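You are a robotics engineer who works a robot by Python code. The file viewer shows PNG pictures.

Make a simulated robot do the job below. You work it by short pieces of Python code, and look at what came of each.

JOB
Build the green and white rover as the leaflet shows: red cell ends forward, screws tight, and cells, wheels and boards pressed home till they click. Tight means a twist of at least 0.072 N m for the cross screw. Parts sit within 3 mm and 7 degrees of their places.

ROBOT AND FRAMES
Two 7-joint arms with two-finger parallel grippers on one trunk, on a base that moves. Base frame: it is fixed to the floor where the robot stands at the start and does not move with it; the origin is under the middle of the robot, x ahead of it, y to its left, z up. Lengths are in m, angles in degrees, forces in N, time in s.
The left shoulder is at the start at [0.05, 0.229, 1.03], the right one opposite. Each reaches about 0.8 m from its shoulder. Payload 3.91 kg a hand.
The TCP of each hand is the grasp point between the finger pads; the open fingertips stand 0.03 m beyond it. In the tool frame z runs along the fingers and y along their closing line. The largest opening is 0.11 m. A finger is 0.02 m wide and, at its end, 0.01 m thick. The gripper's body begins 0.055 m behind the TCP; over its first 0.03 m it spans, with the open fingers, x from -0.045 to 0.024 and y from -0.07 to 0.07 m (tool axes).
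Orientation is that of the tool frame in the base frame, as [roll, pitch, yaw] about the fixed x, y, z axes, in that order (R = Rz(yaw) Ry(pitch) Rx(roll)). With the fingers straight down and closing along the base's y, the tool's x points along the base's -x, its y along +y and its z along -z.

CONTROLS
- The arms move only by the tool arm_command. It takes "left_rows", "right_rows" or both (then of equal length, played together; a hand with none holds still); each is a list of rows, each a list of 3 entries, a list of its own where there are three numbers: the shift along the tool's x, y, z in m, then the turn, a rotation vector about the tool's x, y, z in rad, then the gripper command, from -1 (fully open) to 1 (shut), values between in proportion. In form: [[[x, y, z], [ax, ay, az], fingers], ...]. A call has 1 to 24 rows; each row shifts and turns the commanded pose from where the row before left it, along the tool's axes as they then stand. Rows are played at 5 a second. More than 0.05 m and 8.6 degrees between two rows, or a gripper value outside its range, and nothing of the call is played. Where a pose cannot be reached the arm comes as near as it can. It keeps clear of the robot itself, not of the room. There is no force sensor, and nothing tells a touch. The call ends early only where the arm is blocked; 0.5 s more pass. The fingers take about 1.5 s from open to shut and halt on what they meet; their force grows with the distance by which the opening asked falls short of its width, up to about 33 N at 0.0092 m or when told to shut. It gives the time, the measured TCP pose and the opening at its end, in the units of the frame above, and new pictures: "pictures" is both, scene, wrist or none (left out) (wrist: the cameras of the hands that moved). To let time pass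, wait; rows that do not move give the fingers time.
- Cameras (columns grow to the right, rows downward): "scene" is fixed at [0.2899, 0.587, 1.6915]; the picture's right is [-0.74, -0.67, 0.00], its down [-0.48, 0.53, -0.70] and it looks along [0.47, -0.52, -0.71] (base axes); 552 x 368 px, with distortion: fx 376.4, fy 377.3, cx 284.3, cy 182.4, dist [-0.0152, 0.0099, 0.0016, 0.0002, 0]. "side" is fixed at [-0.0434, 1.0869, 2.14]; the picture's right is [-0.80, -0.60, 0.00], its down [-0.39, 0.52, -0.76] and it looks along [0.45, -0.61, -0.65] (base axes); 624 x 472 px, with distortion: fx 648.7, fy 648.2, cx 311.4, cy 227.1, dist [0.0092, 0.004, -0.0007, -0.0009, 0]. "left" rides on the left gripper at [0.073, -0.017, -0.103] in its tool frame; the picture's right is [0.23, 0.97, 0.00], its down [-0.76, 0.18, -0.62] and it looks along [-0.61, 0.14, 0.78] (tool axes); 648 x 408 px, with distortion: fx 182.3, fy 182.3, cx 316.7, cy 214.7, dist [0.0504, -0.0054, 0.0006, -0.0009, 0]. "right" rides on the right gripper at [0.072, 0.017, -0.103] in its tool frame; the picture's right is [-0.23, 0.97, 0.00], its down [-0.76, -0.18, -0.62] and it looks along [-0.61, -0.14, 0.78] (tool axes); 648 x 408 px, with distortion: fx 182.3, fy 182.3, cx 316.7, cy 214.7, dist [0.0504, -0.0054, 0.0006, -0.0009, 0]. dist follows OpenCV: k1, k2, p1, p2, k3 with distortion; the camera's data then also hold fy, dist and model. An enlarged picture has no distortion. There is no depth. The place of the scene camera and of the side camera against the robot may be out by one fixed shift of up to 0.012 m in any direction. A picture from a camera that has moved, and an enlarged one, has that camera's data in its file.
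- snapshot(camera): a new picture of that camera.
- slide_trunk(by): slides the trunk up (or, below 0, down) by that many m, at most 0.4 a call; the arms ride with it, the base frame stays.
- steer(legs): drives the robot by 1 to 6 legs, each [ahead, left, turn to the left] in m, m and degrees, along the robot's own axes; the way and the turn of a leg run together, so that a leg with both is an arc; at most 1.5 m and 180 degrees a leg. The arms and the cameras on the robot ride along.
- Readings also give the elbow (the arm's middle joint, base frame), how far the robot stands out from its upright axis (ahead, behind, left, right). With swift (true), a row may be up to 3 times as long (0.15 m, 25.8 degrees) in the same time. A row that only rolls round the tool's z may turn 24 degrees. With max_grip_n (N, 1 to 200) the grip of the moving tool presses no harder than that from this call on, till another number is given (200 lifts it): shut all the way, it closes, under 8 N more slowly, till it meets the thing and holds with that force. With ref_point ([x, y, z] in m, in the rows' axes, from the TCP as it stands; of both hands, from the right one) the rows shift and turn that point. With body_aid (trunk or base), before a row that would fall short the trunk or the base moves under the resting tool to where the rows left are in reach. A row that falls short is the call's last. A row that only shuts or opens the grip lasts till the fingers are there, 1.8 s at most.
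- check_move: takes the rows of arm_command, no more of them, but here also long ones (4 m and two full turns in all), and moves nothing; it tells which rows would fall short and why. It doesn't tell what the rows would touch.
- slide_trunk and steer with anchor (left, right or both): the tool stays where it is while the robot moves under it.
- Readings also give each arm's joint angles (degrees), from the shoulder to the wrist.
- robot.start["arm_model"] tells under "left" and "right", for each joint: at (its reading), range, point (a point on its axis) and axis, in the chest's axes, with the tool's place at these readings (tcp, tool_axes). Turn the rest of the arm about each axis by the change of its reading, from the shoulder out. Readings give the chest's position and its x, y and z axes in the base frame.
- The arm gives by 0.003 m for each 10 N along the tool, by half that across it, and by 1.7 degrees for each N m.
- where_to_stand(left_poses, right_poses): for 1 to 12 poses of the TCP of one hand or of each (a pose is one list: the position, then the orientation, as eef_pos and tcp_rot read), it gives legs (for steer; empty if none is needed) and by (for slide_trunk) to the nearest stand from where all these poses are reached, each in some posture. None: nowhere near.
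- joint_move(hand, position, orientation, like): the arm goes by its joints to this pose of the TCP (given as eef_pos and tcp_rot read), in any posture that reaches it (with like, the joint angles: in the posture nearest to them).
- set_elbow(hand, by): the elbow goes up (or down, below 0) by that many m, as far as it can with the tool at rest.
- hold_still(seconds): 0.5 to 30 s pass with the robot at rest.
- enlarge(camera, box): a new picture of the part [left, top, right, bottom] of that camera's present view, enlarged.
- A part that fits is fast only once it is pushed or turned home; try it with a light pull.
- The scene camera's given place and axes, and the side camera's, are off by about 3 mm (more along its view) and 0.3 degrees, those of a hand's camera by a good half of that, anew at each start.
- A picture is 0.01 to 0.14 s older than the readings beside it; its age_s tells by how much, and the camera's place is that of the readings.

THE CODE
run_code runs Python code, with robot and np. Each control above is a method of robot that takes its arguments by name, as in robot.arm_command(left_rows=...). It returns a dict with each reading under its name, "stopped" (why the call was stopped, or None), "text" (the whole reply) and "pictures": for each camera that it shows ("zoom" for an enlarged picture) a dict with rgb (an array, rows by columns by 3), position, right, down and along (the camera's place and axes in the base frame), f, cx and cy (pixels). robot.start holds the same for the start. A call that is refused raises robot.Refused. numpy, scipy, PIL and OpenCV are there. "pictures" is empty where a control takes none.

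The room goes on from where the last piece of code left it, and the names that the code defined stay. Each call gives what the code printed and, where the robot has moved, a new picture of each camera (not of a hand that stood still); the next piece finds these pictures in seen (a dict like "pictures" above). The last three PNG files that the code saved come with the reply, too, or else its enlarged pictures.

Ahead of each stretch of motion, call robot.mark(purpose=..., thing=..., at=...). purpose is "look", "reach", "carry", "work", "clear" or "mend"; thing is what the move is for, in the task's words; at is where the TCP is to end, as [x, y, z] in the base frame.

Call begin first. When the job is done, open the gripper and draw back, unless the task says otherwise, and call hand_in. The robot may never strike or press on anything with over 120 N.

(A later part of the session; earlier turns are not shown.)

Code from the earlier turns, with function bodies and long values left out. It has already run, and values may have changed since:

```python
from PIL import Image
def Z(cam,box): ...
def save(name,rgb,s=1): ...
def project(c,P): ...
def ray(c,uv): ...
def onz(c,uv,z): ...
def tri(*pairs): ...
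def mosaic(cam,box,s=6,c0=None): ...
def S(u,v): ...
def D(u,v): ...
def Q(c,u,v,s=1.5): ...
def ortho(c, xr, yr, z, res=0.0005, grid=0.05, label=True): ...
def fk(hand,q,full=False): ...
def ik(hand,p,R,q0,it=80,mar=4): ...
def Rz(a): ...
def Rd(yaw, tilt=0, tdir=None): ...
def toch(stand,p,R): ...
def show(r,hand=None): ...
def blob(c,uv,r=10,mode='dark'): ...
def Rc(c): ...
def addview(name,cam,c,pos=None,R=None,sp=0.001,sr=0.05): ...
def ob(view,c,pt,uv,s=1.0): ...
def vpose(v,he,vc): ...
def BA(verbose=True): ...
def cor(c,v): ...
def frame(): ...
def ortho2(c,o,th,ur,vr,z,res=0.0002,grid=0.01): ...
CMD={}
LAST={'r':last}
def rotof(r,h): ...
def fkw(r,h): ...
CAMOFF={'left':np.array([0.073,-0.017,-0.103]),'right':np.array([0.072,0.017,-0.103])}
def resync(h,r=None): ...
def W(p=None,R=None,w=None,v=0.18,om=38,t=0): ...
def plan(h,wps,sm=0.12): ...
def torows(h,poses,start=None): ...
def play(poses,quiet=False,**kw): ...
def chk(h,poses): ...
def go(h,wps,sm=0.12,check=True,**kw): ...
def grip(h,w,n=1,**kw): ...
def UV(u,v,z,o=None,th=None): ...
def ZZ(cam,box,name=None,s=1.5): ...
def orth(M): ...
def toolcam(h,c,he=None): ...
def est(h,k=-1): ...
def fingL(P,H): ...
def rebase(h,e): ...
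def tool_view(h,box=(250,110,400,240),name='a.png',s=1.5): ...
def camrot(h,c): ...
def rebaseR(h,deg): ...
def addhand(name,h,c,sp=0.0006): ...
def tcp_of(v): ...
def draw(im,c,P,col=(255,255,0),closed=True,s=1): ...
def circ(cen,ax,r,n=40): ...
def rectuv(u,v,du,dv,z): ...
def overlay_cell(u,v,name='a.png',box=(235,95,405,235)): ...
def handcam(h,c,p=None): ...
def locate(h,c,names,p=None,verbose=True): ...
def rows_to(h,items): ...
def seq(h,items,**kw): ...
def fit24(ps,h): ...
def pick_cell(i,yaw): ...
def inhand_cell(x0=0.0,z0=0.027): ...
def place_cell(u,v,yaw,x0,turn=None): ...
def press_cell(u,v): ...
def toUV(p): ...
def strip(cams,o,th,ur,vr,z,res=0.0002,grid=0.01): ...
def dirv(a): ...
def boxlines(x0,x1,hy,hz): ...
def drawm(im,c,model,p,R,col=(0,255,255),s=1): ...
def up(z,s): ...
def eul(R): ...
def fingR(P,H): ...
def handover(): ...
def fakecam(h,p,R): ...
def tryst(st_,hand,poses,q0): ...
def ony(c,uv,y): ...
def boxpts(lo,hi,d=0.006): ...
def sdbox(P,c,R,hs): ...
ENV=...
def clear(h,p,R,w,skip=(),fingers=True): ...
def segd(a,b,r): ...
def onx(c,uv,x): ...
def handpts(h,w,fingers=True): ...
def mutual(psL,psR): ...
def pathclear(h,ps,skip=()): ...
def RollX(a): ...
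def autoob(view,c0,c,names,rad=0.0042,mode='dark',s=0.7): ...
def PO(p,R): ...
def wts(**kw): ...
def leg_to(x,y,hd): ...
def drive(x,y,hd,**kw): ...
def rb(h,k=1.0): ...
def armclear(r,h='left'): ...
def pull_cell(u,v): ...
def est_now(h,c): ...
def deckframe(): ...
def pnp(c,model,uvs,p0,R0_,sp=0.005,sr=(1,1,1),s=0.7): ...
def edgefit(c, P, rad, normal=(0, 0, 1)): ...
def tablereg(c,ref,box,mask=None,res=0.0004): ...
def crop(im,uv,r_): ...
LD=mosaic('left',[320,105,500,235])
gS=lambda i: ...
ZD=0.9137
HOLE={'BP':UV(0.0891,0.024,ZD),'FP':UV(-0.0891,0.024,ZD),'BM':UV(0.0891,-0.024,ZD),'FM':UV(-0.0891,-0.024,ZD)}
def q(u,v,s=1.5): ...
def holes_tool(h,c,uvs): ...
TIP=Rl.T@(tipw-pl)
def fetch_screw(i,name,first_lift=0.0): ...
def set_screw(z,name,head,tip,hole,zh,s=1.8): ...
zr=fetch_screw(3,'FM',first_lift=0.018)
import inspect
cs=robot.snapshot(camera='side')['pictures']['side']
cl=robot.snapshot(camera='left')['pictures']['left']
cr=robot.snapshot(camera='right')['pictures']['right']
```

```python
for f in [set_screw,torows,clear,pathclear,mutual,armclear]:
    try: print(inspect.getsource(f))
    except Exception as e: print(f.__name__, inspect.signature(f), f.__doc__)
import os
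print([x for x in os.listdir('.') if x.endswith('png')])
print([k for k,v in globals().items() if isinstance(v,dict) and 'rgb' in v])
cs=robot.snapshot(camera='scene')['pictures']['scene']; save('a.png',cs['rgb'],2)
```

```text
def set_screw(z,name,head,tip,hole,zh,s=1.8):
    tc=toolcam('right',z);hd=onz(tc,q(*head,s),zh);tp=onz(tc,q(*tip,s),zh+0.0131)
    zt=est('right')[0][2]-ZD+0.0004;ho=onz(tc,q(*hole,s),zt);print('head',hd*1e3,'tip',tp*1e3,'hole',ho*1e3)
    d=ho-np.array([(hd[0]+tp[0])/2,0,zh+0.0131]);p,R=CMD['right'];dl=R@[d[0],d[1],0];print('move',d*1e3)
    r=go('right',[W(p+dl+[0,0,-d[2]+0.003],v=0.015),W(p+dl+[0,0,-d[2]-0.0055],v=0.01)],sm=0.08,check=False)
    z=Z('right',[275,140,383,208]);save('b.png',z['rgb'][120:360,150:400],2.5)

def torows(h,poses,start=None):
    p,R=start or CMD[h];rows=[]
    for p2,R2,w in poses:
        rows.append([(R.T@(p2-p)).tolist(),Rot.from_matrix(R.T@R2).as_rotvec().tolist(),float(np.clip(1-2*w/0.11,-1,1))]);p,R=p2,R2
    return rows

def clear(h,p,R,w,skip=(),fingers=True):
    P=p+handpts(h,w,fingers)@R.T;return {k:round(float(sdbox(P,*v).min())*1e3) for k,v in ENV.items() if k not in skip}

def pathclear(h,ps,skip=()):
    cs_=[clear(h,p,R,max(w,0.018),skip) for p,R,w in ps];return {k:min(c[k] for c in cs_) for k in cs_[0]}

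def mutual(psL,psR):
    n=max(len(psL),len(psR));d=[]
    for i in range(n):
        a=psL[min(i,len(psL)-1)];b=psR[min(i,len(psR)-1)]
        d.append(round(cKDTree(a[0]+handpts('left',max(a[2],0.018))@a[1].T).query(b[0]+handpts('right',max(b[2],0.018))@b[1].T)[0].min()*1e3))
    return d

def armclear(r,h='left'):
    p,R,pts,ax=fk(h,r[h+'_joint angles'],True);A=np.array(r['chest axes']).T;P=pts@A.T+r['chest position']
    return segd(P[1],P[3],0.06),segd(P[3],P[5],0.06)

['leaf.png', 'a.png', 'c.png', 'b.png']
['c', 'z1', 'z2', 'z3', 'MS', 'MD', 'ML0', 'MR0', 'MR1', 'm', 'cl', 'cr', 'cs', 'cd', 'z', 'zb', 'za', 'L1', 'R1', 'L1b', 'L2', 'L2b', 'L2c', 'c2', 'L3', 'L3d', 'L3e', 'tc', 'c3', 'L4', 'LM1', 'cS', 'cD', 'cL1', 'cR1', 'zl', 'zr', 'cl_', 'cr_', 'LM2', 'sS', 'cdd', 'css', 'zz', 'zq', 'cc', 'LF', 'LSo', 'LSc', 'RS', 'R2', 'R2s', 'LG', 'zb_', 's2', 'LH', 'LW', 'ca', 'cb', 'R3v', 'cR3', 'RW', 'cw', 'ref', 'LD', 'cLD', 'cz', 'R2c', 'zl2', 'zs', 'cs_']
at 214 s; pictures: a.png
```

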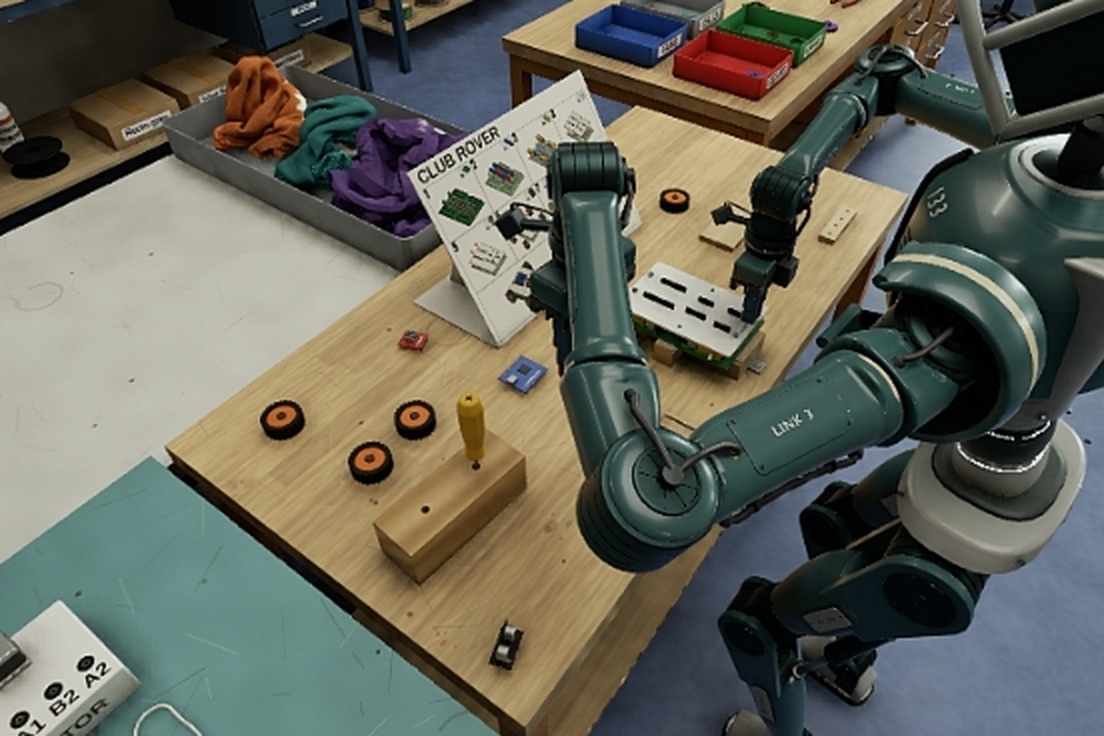

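```python
im=np.array(Image.open('leaf.png'));print(im.shape);save('a.png',im)
save('b.png',LD['rgb'],1.5)
```

```text
(1500, 2000, 3)
at 214 s; pictures: a.png, b.png
```

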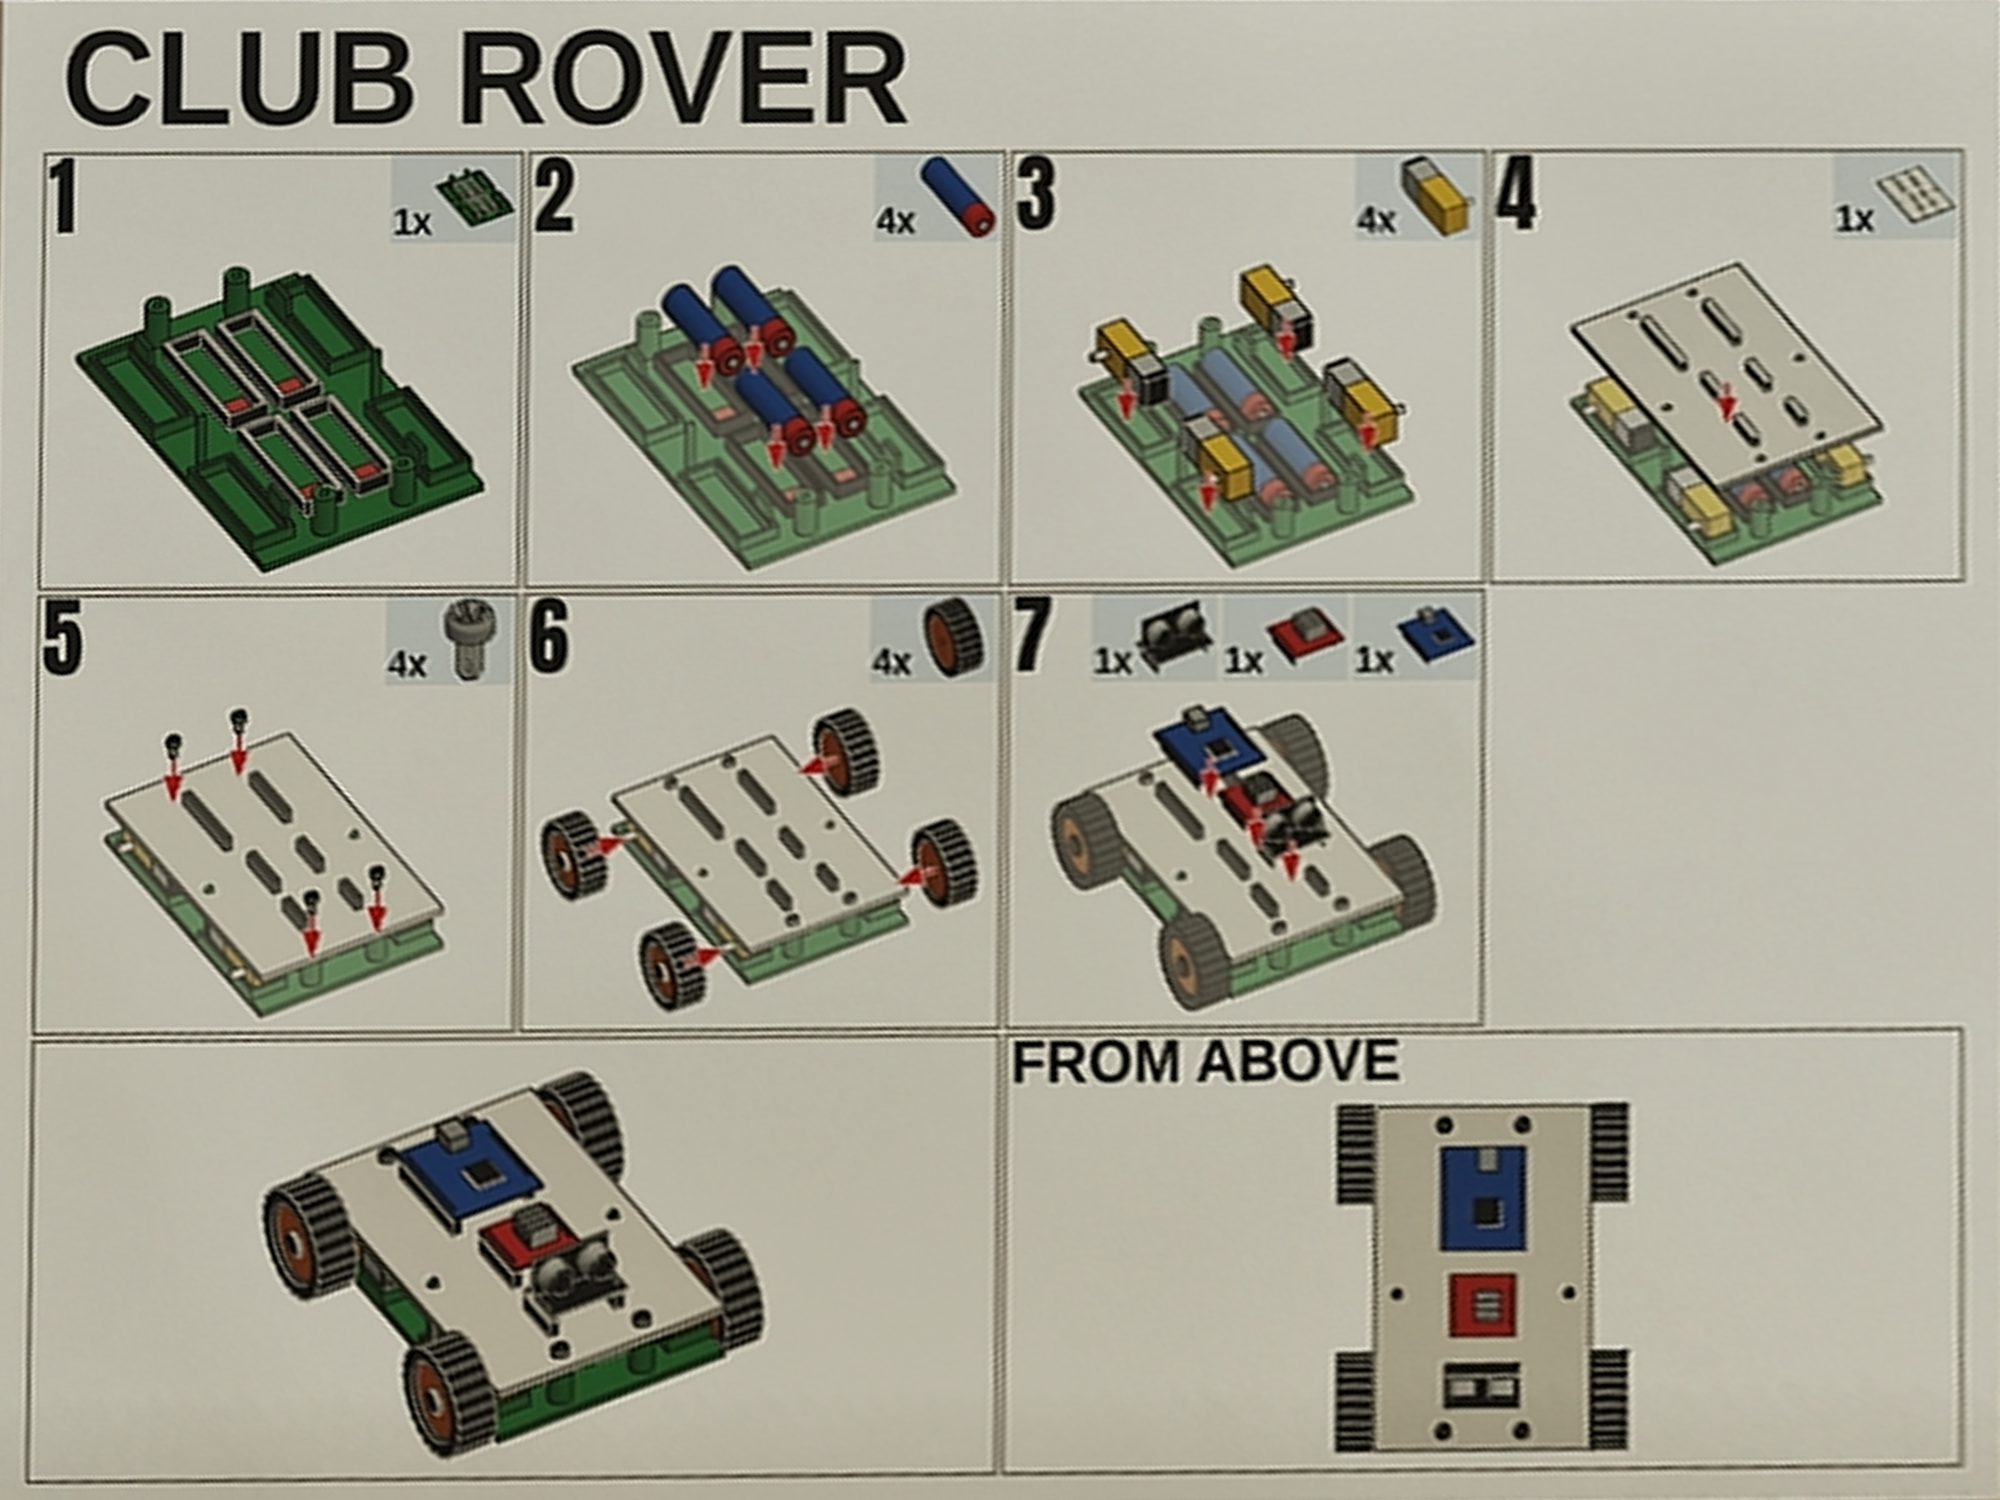

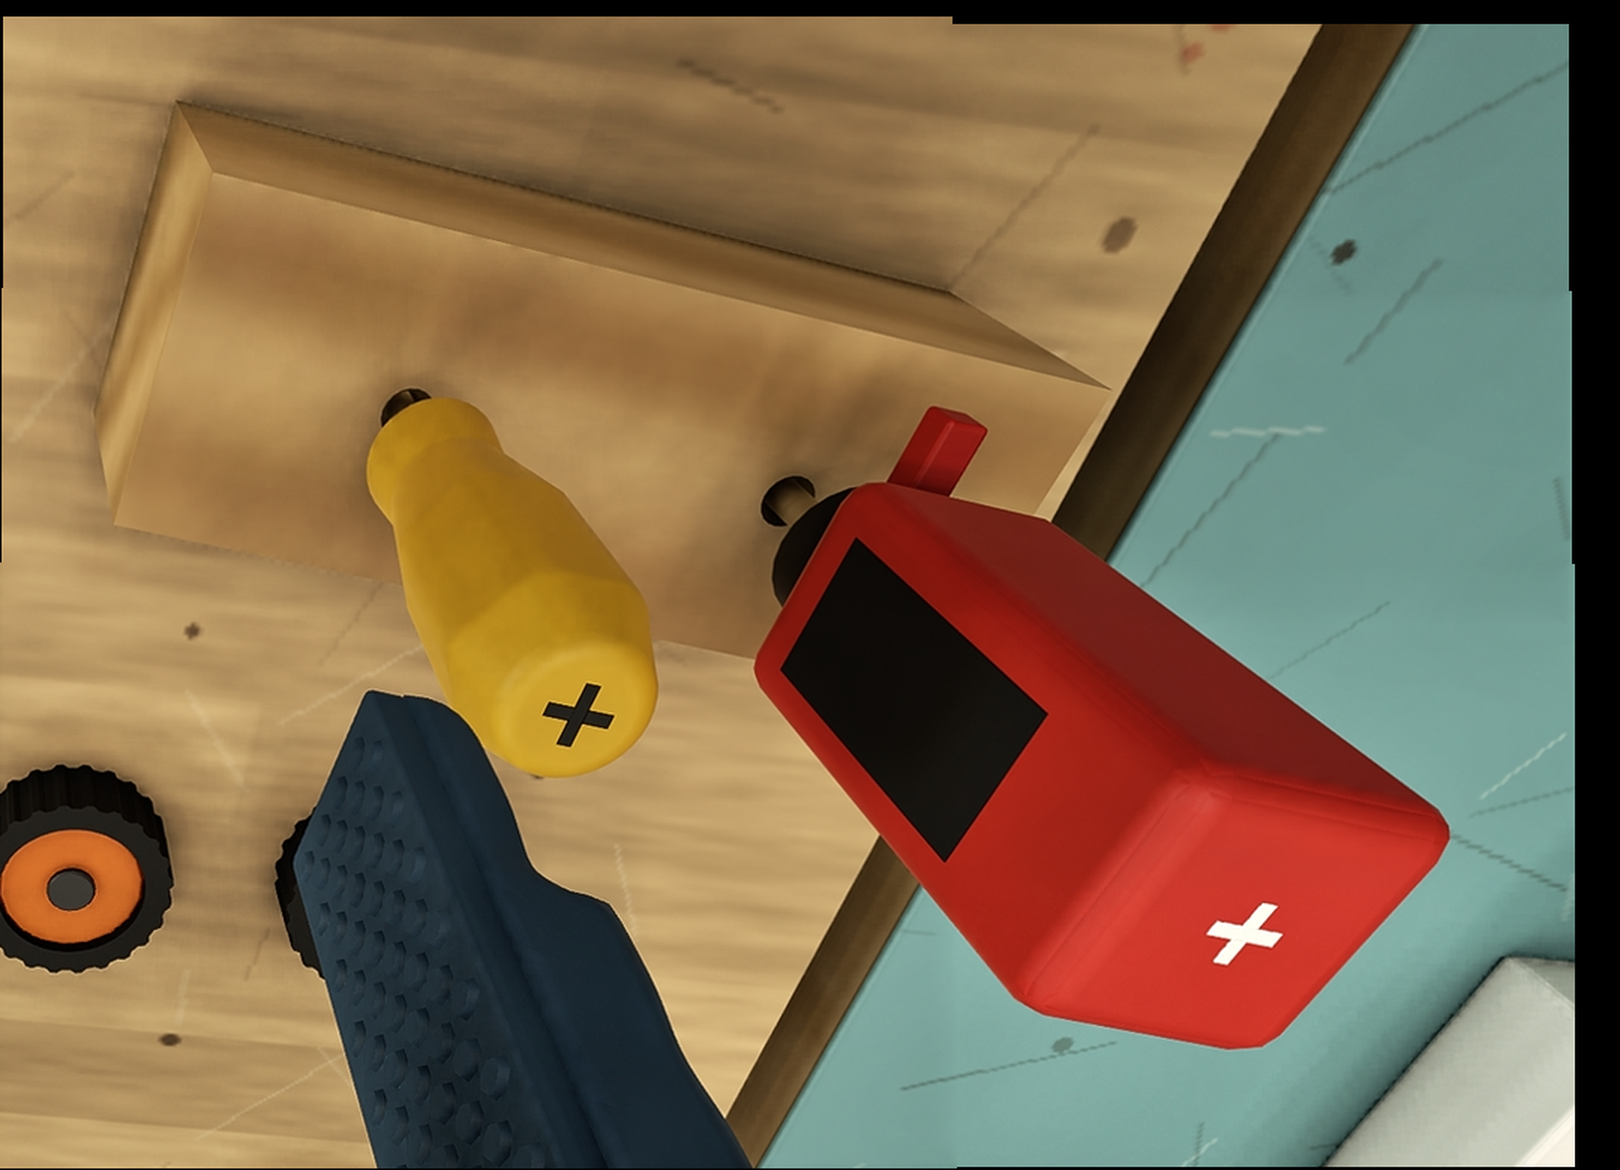

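```python
def fakecam(h,p,R):
    t=toolcam(h,dict(f=182.3,cx=316.7,cy=214.7));t.update(position=p+R@t['position'],right=R@t['right'],down=R@t['down'],along=R@t['along']);return t
pR,RR=CMD['right']
for pw,Rw in [([0.72,-0.38,1.0],Rd(20,30)),([0.72,-0.36,0.99],Rd(10,25)),([0.74,-0.37,0.99],Rd(30,25))]:
    pw=np.array(pw);fc=fakecam('right',pw,Rw);print(fc['position'].round(3),{k:project(fc,v+[0,0,0.008])[0].round().tolist() for k,v in HOLE.items()})
    ps=rows_to('right',[0.016])+plan('right',[W(pR,w=0.016),W(pR+[0,0,0.035],v=0.06),W((pR+pw)/2+[0,0,0.03],Rd(-80),w=0.05),W(pw,Rw,w=0.09)])
    print(len(ps),chk('right',ps)[:300],pathclear('right',ps[5:]))
for k in HOLE:
    p=HOLE[k]+[0,0,0.008+0.006]-Rd(180)@TIP
    print(k,p,chk('left',plan('left',[W(p,Rd(180))]))[:200],clear('left',p,Rd(180),0.042))
r=LAST['r'];print(r['left_joint angles'],r['right_joint angles'])
```

```text
[ 0.607 -0.403  1.053] {'BP': [430.0, 187.0], 'FP': [580.0, 60.0], 'BM': [402.0, 189.0], 'FM': [521.0, 61.0]}
32 every row is in reach {'leaflet': 261, 'red': 484, 'yellow': 410, 'block': 390, 'table': 107, 'rover': 40}
[ 0.61  -0.362  1.053] {'BP': [450.0, 190.0], 'FP': [610.0, 13.0], 'BM': [415.0, 195.0], 'FM': [517.0, 33.0]}
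31 every row is in reach {'leaflet': 261, 'red': 478, 'yellow': 404, 'block': 389, 'table': 106, 'rover': 39}
[ 0.637 -0.41   1.053] {'BP': [413.0, 207.0], 'FP': [559.0, 96.0], 'BM': [387.0, 207.0], 'FM': [515.0, 87.0]}
33 every row is in reach {'leaflet': 231, 'red': 481, 'yellow': 407, 'block': 390, 'table': 106, 'rover': 39}
BP [ 0.8343 -0.1663  1.1064] every row is in reach {'leaflet': 192, 'red': 420, 'yellow': 354, 'block': 359, 'table': 227, 'rover': 160}
FP [ 0.6572 -0.1856  1.1064] left hand would fall short: row 10, 11 (row 10: the arm would meet the other arm; short by 0.029 m and 0.0 degrees; the last pose is in reach with the trunk moved by -0.1 m; with body_aid the robot lo {'leaflet': 346, 'red': 443, 'yellow': 379, 'block': 380, 'table': 227, 'rover': 160}
BM [ 0.8395 -0.214   1.1064] every row is in reach {'leaflet': 191, 'red': 467, 'yellow': 400, 'block': 401, 'table': 227, 'rover': 160}
FM [ 0.6624 -0.2333  1.1064] left hand would fall short: row 10, 11, 12, 13 (row 10: the arm would meet the other arm; short by 0.012 m and 0.0 degrees; the last pose is in reach with the trunk moved by -0.15 m; with body_aid the {'leaflet': 345, 'red': 489, 'yellow': 423, 'block': 422, 'table': 227, 'rover': 160}
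[108.4, 79.3, -87.7, 120.7, -76.5, 105.5, 43.7] [86.0, 21.1, -100.7, 116.6, -99.0, 80.9, 89.7]
at 214 s; pictures: scene, side
```

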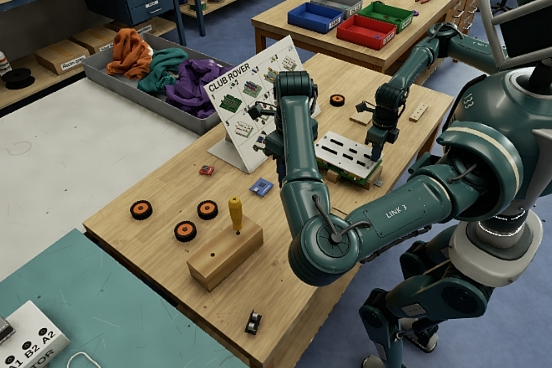

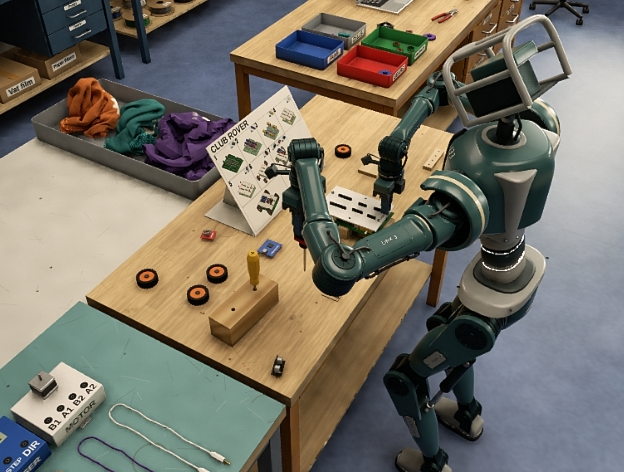

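```python
pw,Rw=np.array([0.745,-0.375,0.985]),Rd(25,30)
fc=fakecam('right',pw,Rw);print(fc['position'].round(3),{k:project(fc,v+[0,0,0.008])[0].round().tolist() for k,v in HOLE.items()})
def above(k,dz): return HOLE[k]+[0,0,0.008+dz]-Rd(180)@TIP
psR=rows_to('right',[0.016,[W(pR+[0,0,0.035],v=0.07),W((pR+pw)/2+[0,-0.03,0.03],Rd(-85),om=40),W(pw,Rw,om=40)]])
pl=plan('left',[W(above('FP',0.03)+[0,0.04,0],v=0.16),W(above('FP',0.008),v=0.06)])
n0=len(psR)-len(pl);print(len(psR),len(pl))
psL=[(CMD['left'][0],CMD['left'][1],0.0)]*n0+pl
print(mutual(psL,psR),pathclear('right',psR[4:]))
print(chk('right',psR)[:200])
```

```text
[ 0.634 -0.408  1.038] {'BP': [429.0, 193.0], 'FP': [616.0, 59.0], 'BM': [401.0, 194.0], 'FM': [559.0, 53.0]}
30 15
[264, 264, 263, 264, 267, 272, 277, 284, 293, 292, 293, 296, 301, 308, 316, 307, 281, 252, 229, 206, 190, 175, 155, 135, 121, 121, 117, 107, 102, 102] {'leaflet': 238, 'red': 486, 'yellow': 413, 'block': 392, 'table': 105, 'rover': 39}
every row is in reach
at 214 s; pictures: scene, side
```

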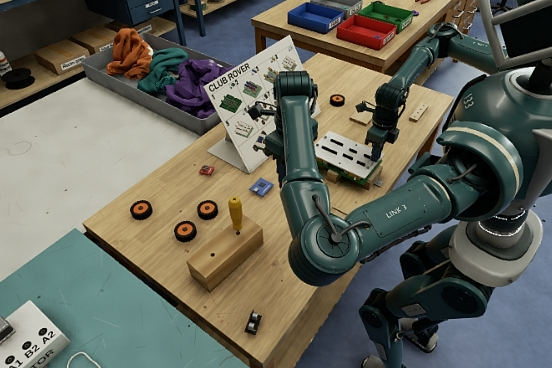

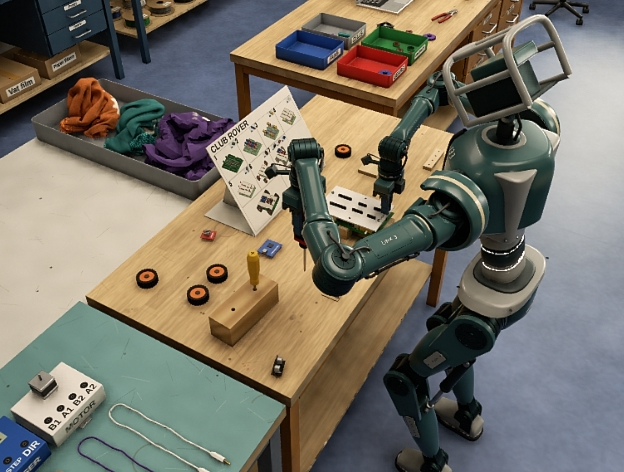

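```python
pw=np.array([0.745,-0.395,0.985])
robot.mark(purpose='clear',thing='fourth screw',at=(pR+[0,0,0.03]).tolist())
seq('right',[0.016,[W(pR+[0,0,0.03],v=0.07)]])
psR=plan('right',[W((pR+pw)/2+[0,-0.03,0.03],Rd(-85),om=40),W(pw,Rw,om=40)],sm=0.06)
pl=plan('left',[W(above('FP',0.03)+[0,0.04,0],v=0.13),W(above('FP',0.008),v=0.06)])
psL=[(CMD['left'][0],CMD['left'][1],0.0)]*(len(psR)-len(pl))+pl
print(len(psR),min(mutual(psL,psR)),pathclear('right',psR))
robot.mark(purpose='carry',thing='screwdriver to the front left screw',at=above('FP',0.008).tolist())
r=play({'left':psL,'right':psR})
zl=Z('left',[275,95,383,163]);save('a.png',zl['rgb'],1.5)
cr=r['pictures']['right'];save('b.png',cr['rgb'],1.6)
```

```text
r n=5 t=216 cmd [ 0.6599 -0.2332  0.9788] err [ 0.6 -0.7  0.4] [ 1.6 -0.1  1.3] [-1.4 -1.9  1.4] rot [ 0.02 -0.2  -0.02] w=15.7 [89, 22, -98, 118, -95, 83, 90]
27 120 {'leaflet': 240, 'red': 483, 'yellow': 410, 'block': 387, 'table': 101, 'rover': 34}
l n=14 t=219 cmd [0.6737 0.0612 1.1337] err [-0.4  1.4 -1.6] [-0.8  1.6 -1.4] [-1.2 -0.5 -1.7] rot [ 0.1 -0.2 -0.2] w=41.8 [107, 69, -86, 126, -74, 102, 60]
r n=14 t=219 cmd [ 0.7085 -0.3513  0.9952] err [ 1.4  0.3 -1.8] [ 0.3 -0.1 -0.7] [-1.6 -0.9 -1.5] rot [-0.03 -0.06  0.31] w=15.7 [94, 43, -101, 122, -97, 83, -31]
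l n=13 t=222 cmd [ 0.6572 -0.1856  1.1084] err [-1.6  1.9 -2.1] [-2.   1.4 -1.2] [-2.3  0.7 -1. ] rot [ 0.1 -0.2 -0.3] w=41.8 [107, 21, -89, 116, -73, 89, 96]
r n=13 t=222 cmd [ 0.745 -0.395  0.985] err [ 0.5 -0.8 -0.2] [0.5 0.3 0.5] [-1.8 -0.4 -0.5] rot [-0.15 -0.29 -0.05] w=15.7 [98, 62, -112, 131, -122, 56, -126]
at 222 s; pictures: scene, right, left, side, a.png, b.png
```

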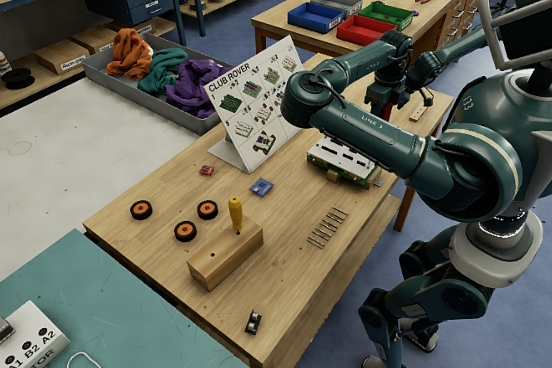

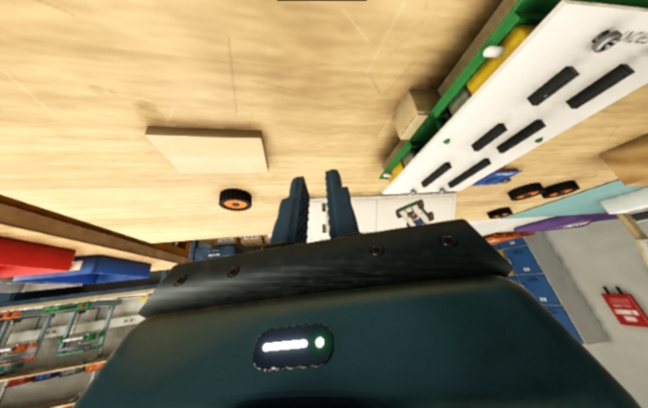

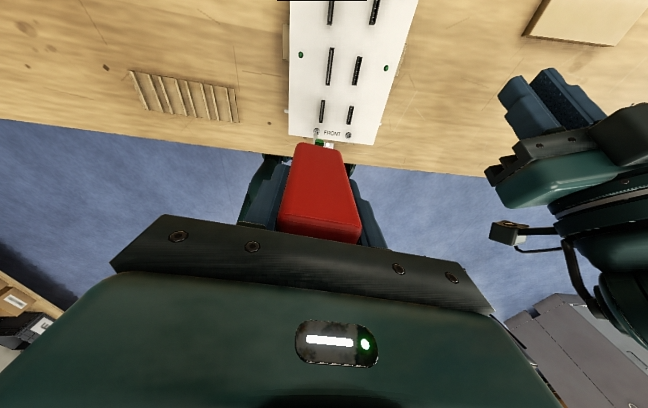

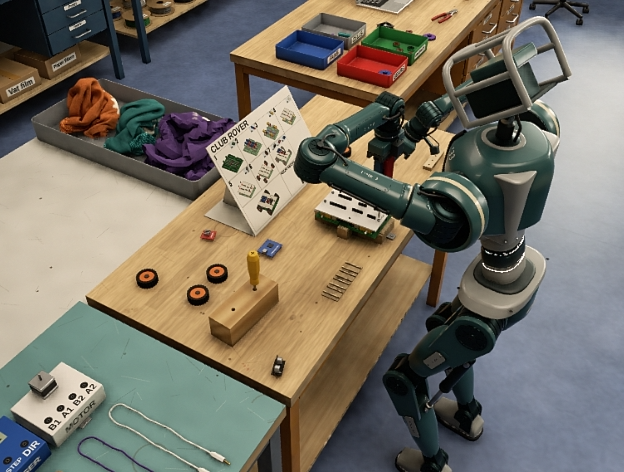

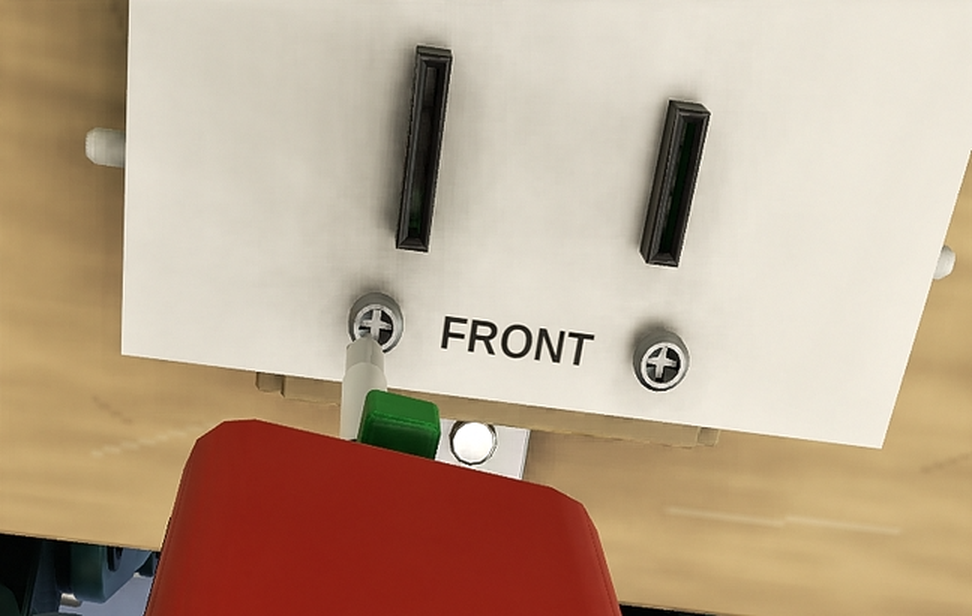

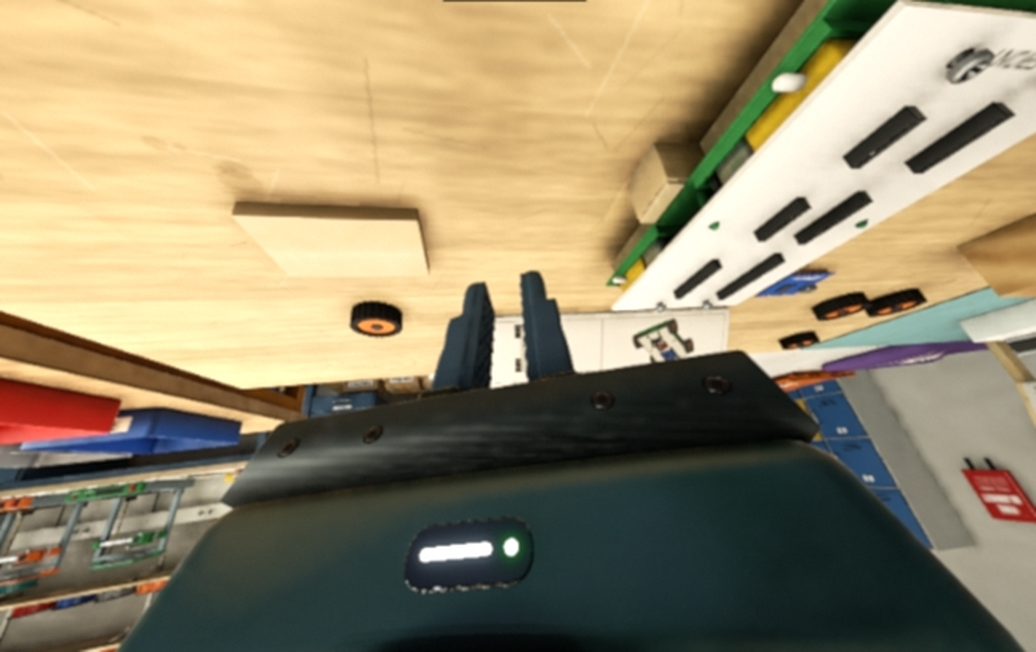

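```python
tc=toolcam('left',zl);pe=est('left')[0];print(pe)
for zz_ in (0.007,0.008,0.009):
    zt=pe[2]-(ZD+zz_)
    print(zz_,(onz(tc,q(374.5,325.5,1.5),zt)*1e3).round(1),(onz(tc,q(660.5,366,1.5),zt)*1e3).round(1))
print(onz(tc,q(367,345,1.5),TIP[2])*1e3)
save('a.png',zl['rgb'][170:290,200:300],8)
zr=Z('right',[540,0,648,68]);save('b.png',zr['rgb'],1.5)
cc=handcam('left',zl);print(project(cc,HOLE['FP'])*1.5,project(cc,HOLE['FP']+[0,0,0.008])*1.5,project(cc,HOLE['FM']+[0,0,0.008])*1.5)
```

```text
[ 0.6552 -0.1842  1.107 ]
0.007 [  0.4   1.4 186.3] [  5.2  49.3 186.3]
0.008 [  0.7   1.3 185.3] [  5.5  49.  185.3]
0.009 [  0.9   1.2 184.3] [  5.7  48.8 184.3]
[ -0.8808   0.426  178.7249]
[[376.8973 315.959 ]] [[376.9293 328.5293]] [[663.7984 364.8374]]
at 222 s; pictures: a.png, b.png
```

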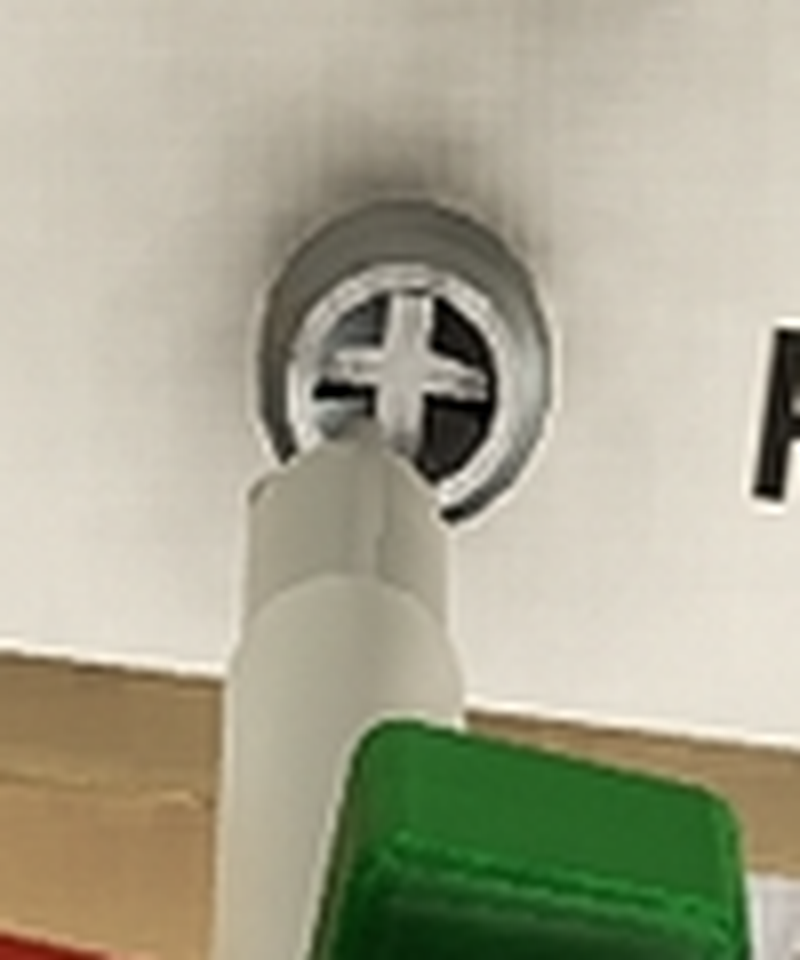

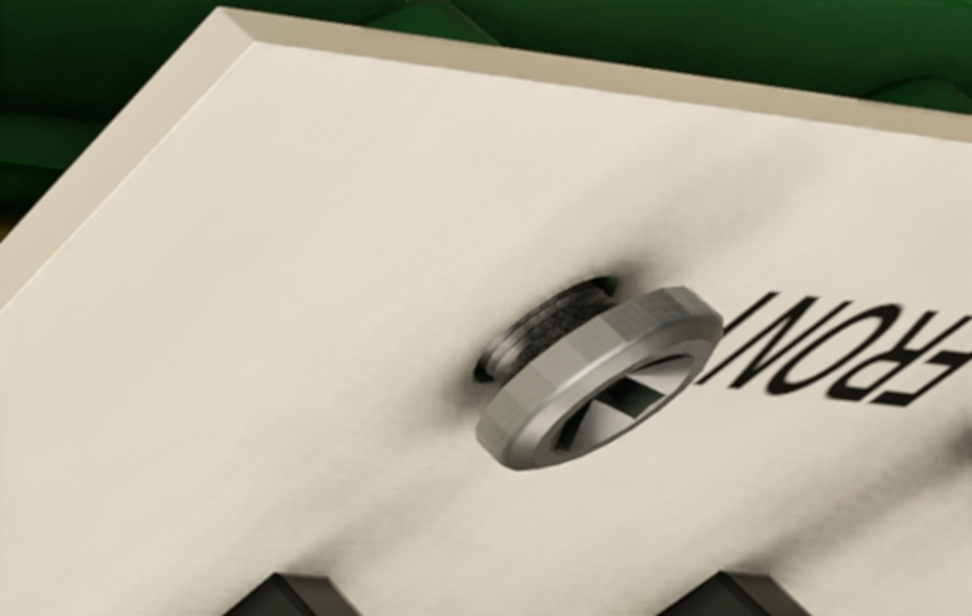

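```python
BOXL=[275,95,383,163]
def crop(z): return z['rgb'][160:290,190:310]
def film(n=4,name='a.png'):
    ims=[];
    for i in range(n):
        rr=robot.enlarge(camera='left',box=BOXL);ims.append(crop(rr['pictures']['zoom']));print(rr.get('t'),end=' ')
    save(name,np.hstack(ims),3.5)
p=CMD['left'][0]+[0.001,-0.001,0]
robot.mark(purpose='work',thing='tighten the front left screw',at=(p+[0,0,-0.0125]).tolist())
r=go('left',[W(p+[0,0,-0.003],v=0.012),W(p+[0,0,-0.0125],v=0.01)],sm=0.08,check=False)
film()
```

```text
l n=8 t=224 cmd [ 0.6582 -0.1866  1.0959] err [-2.1  2.4  0.7] [-1.5  1.6  1.7] [-1.1  1.7  1.7] rot [ 0.   0.2 -0.3] w=41.8 [106, 21, -90, 116, -74, 89, 96]
None None None None
at 225 s; pictures: scene, left, side, a.png
```

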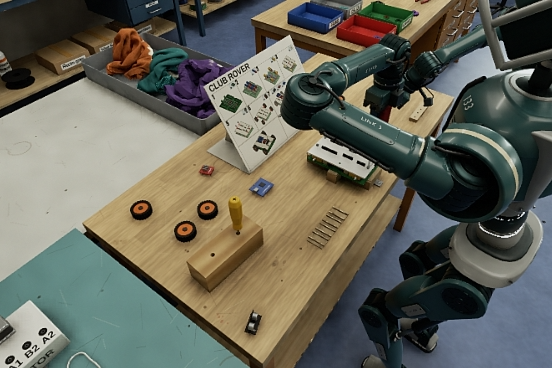

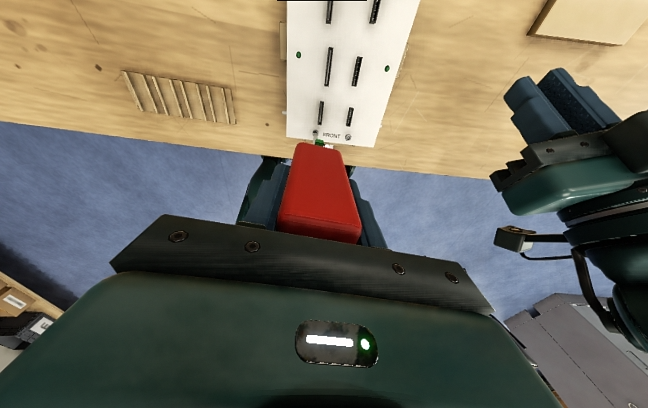

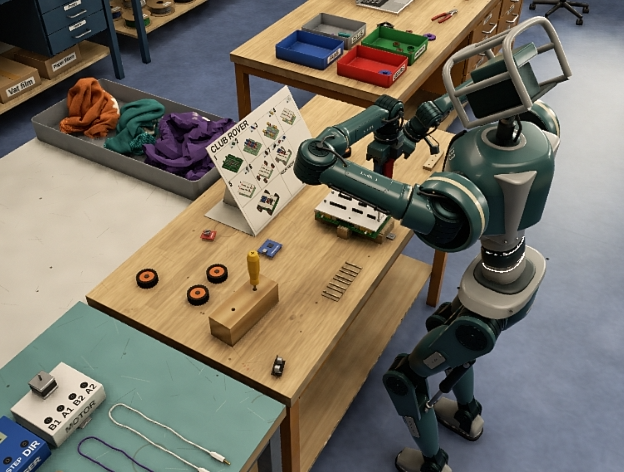

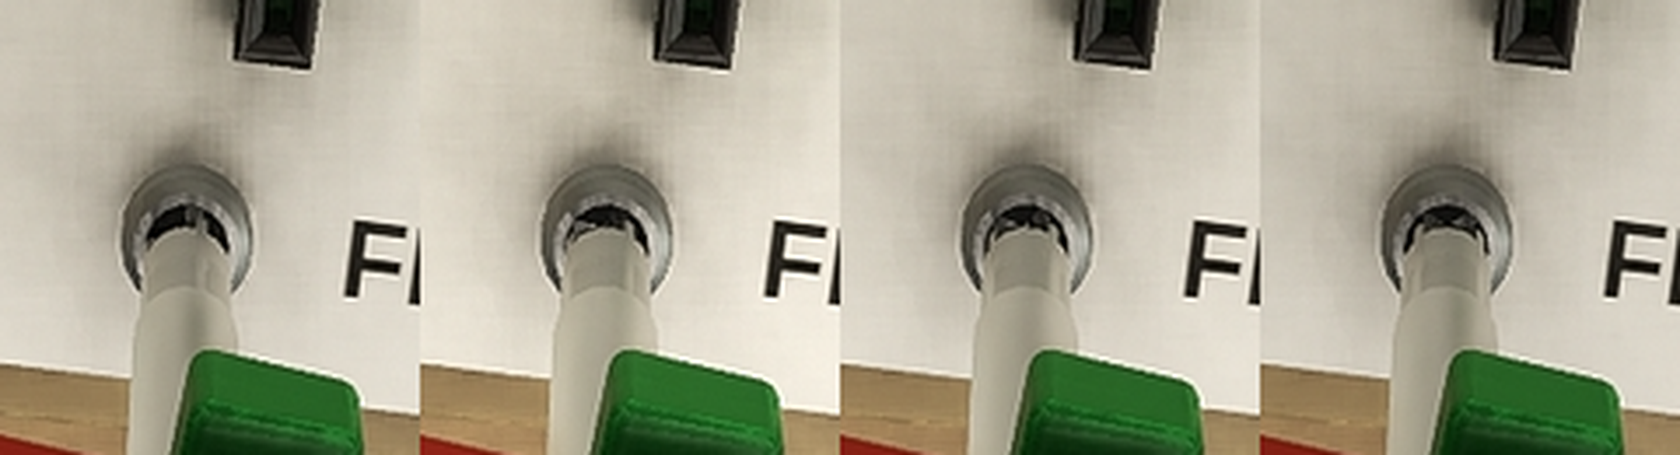

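```python
p=CMD['left'][0]
r=go('left',[W(p+[0,0,-0.005],v=0.003)],sm=0.0,check=False)
film()
zl=Z('left',BOXL);save('b.png',zl['rgb'],1.5)
```

```text
l n=9 t=230 cmd [ 0.6582 -0.1866  1.0909] err [-2.5  1.3  3.7] [-1.8  2.7  3.6] [-2.6  0.7  4.5] rot [ 0.   0.1 -0.3] w=41.7 [105, 21, -90, 116, -75, 88, 96]
None None None None
at 230 s; pictures: scene, side, a.png, b.png
```

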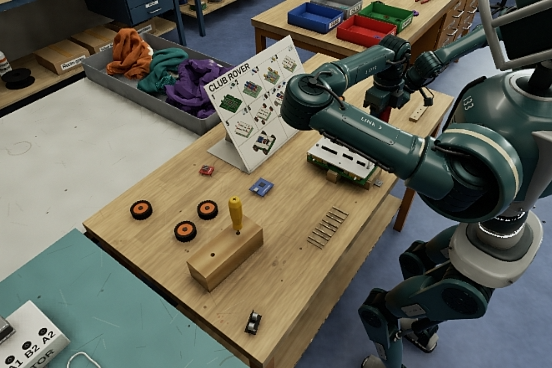

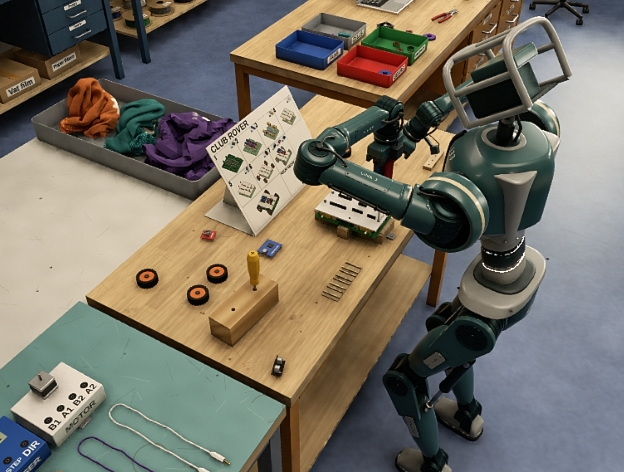

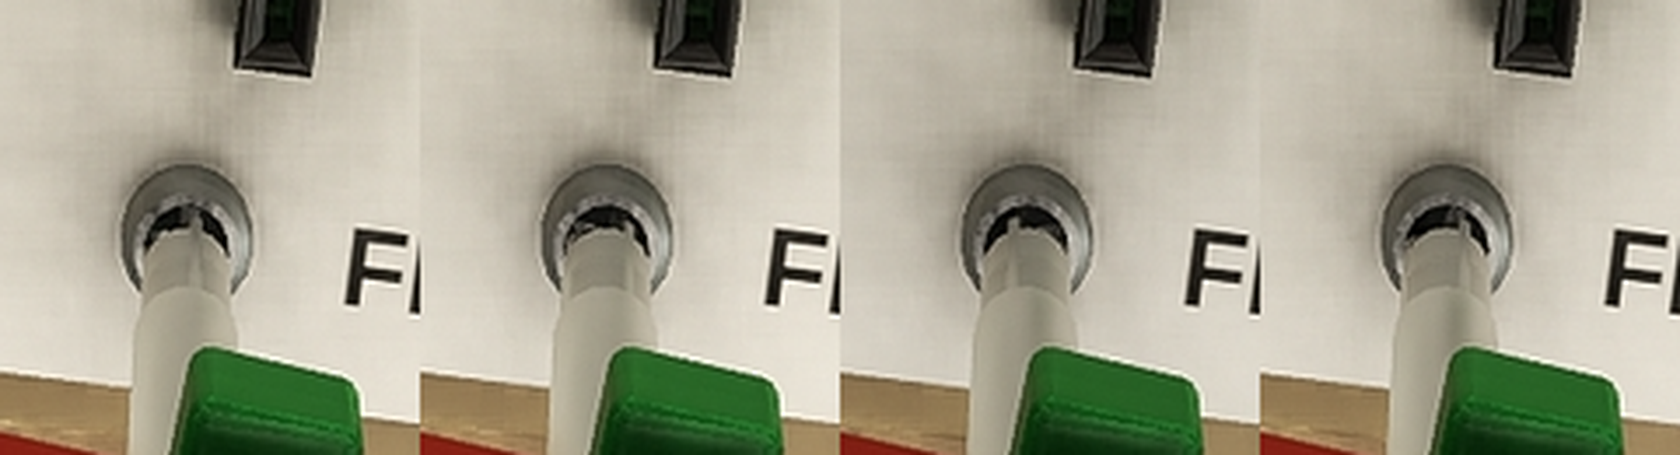

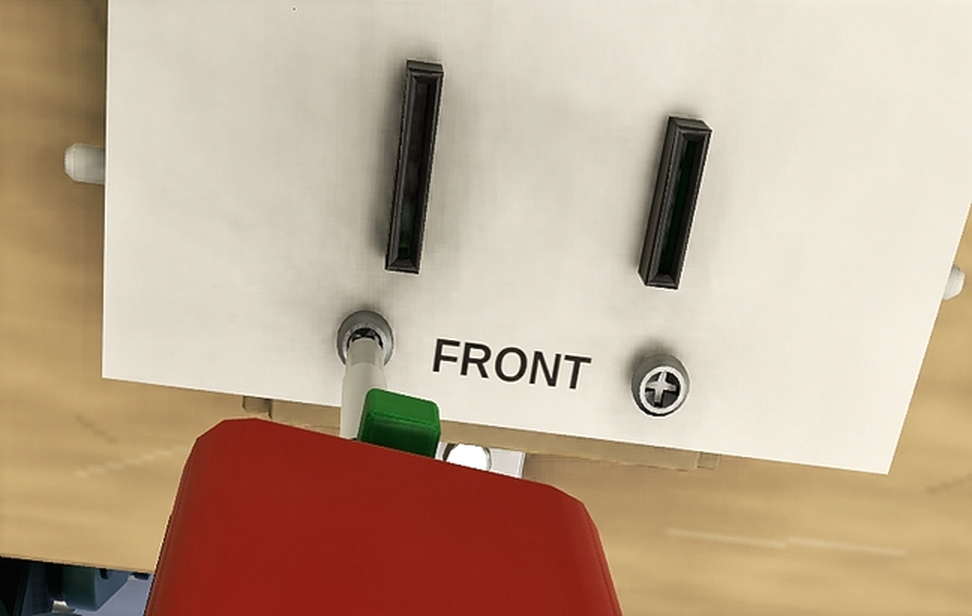

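```python
ims=[]
for i in range(5):
    rr=robot.enlarge(camera='left',box=BOXL);ims.append(rr['pictures']['zoom']['rgb'][200:250,218:268])
print(rr['text'][:600])
save('a.png',np.hstack(ims),7)
save('b.png',rr['pictures']['zoom']['rgb'],1.5)
```

```text
6.05 times; it has an f, cx and cy of its own
at 232 s; pictures: a.png, b.png
```

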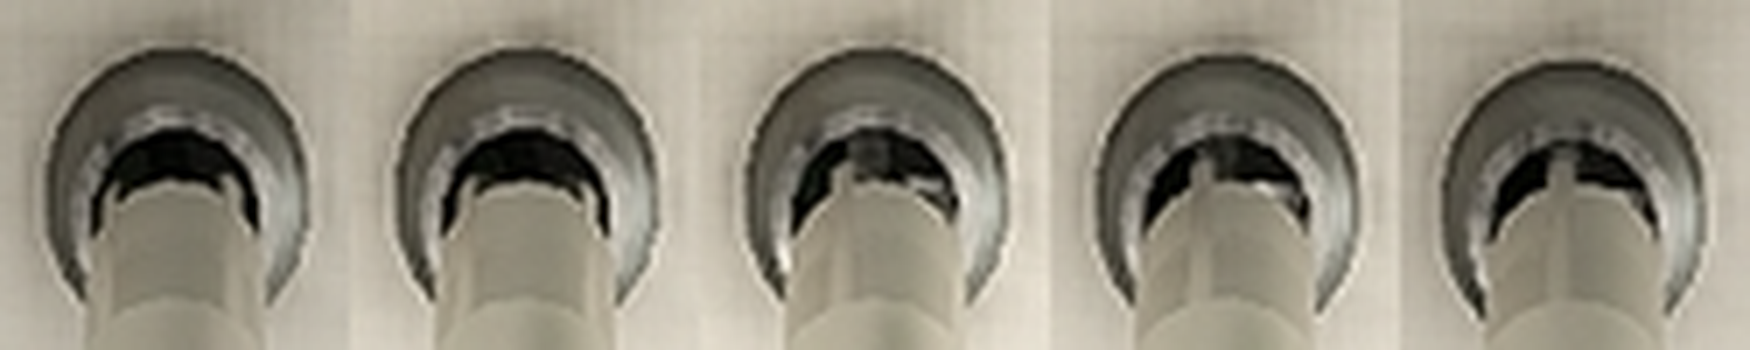

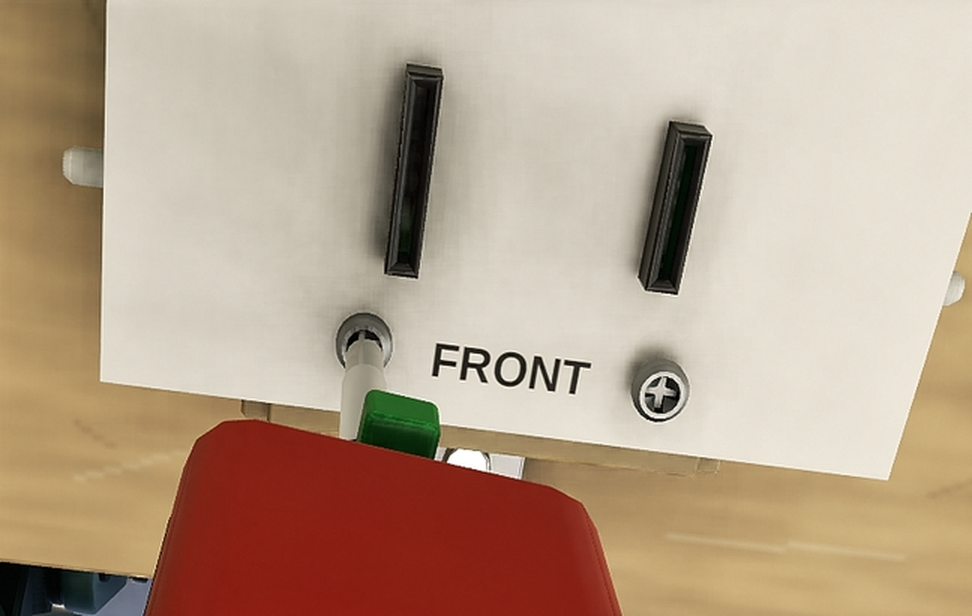

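```python
def film2(n=5,name='a.png'):
    ims=[]
    for i in range(n):
        z=Z('left',BOXL);ims.append(z['rgb'][200:250,218:268])
    save(name,np.hstack(ims),7);return z
z=film2();save('b.png',z['rgb'],1.5)
print(z['position']-CMD['left'][1]@CAMOFF['left']-CMD['left'][0])
```

```text
[-0.0021  0.001   0.0012]
at 235 s; pictures: a.png, b.png
```

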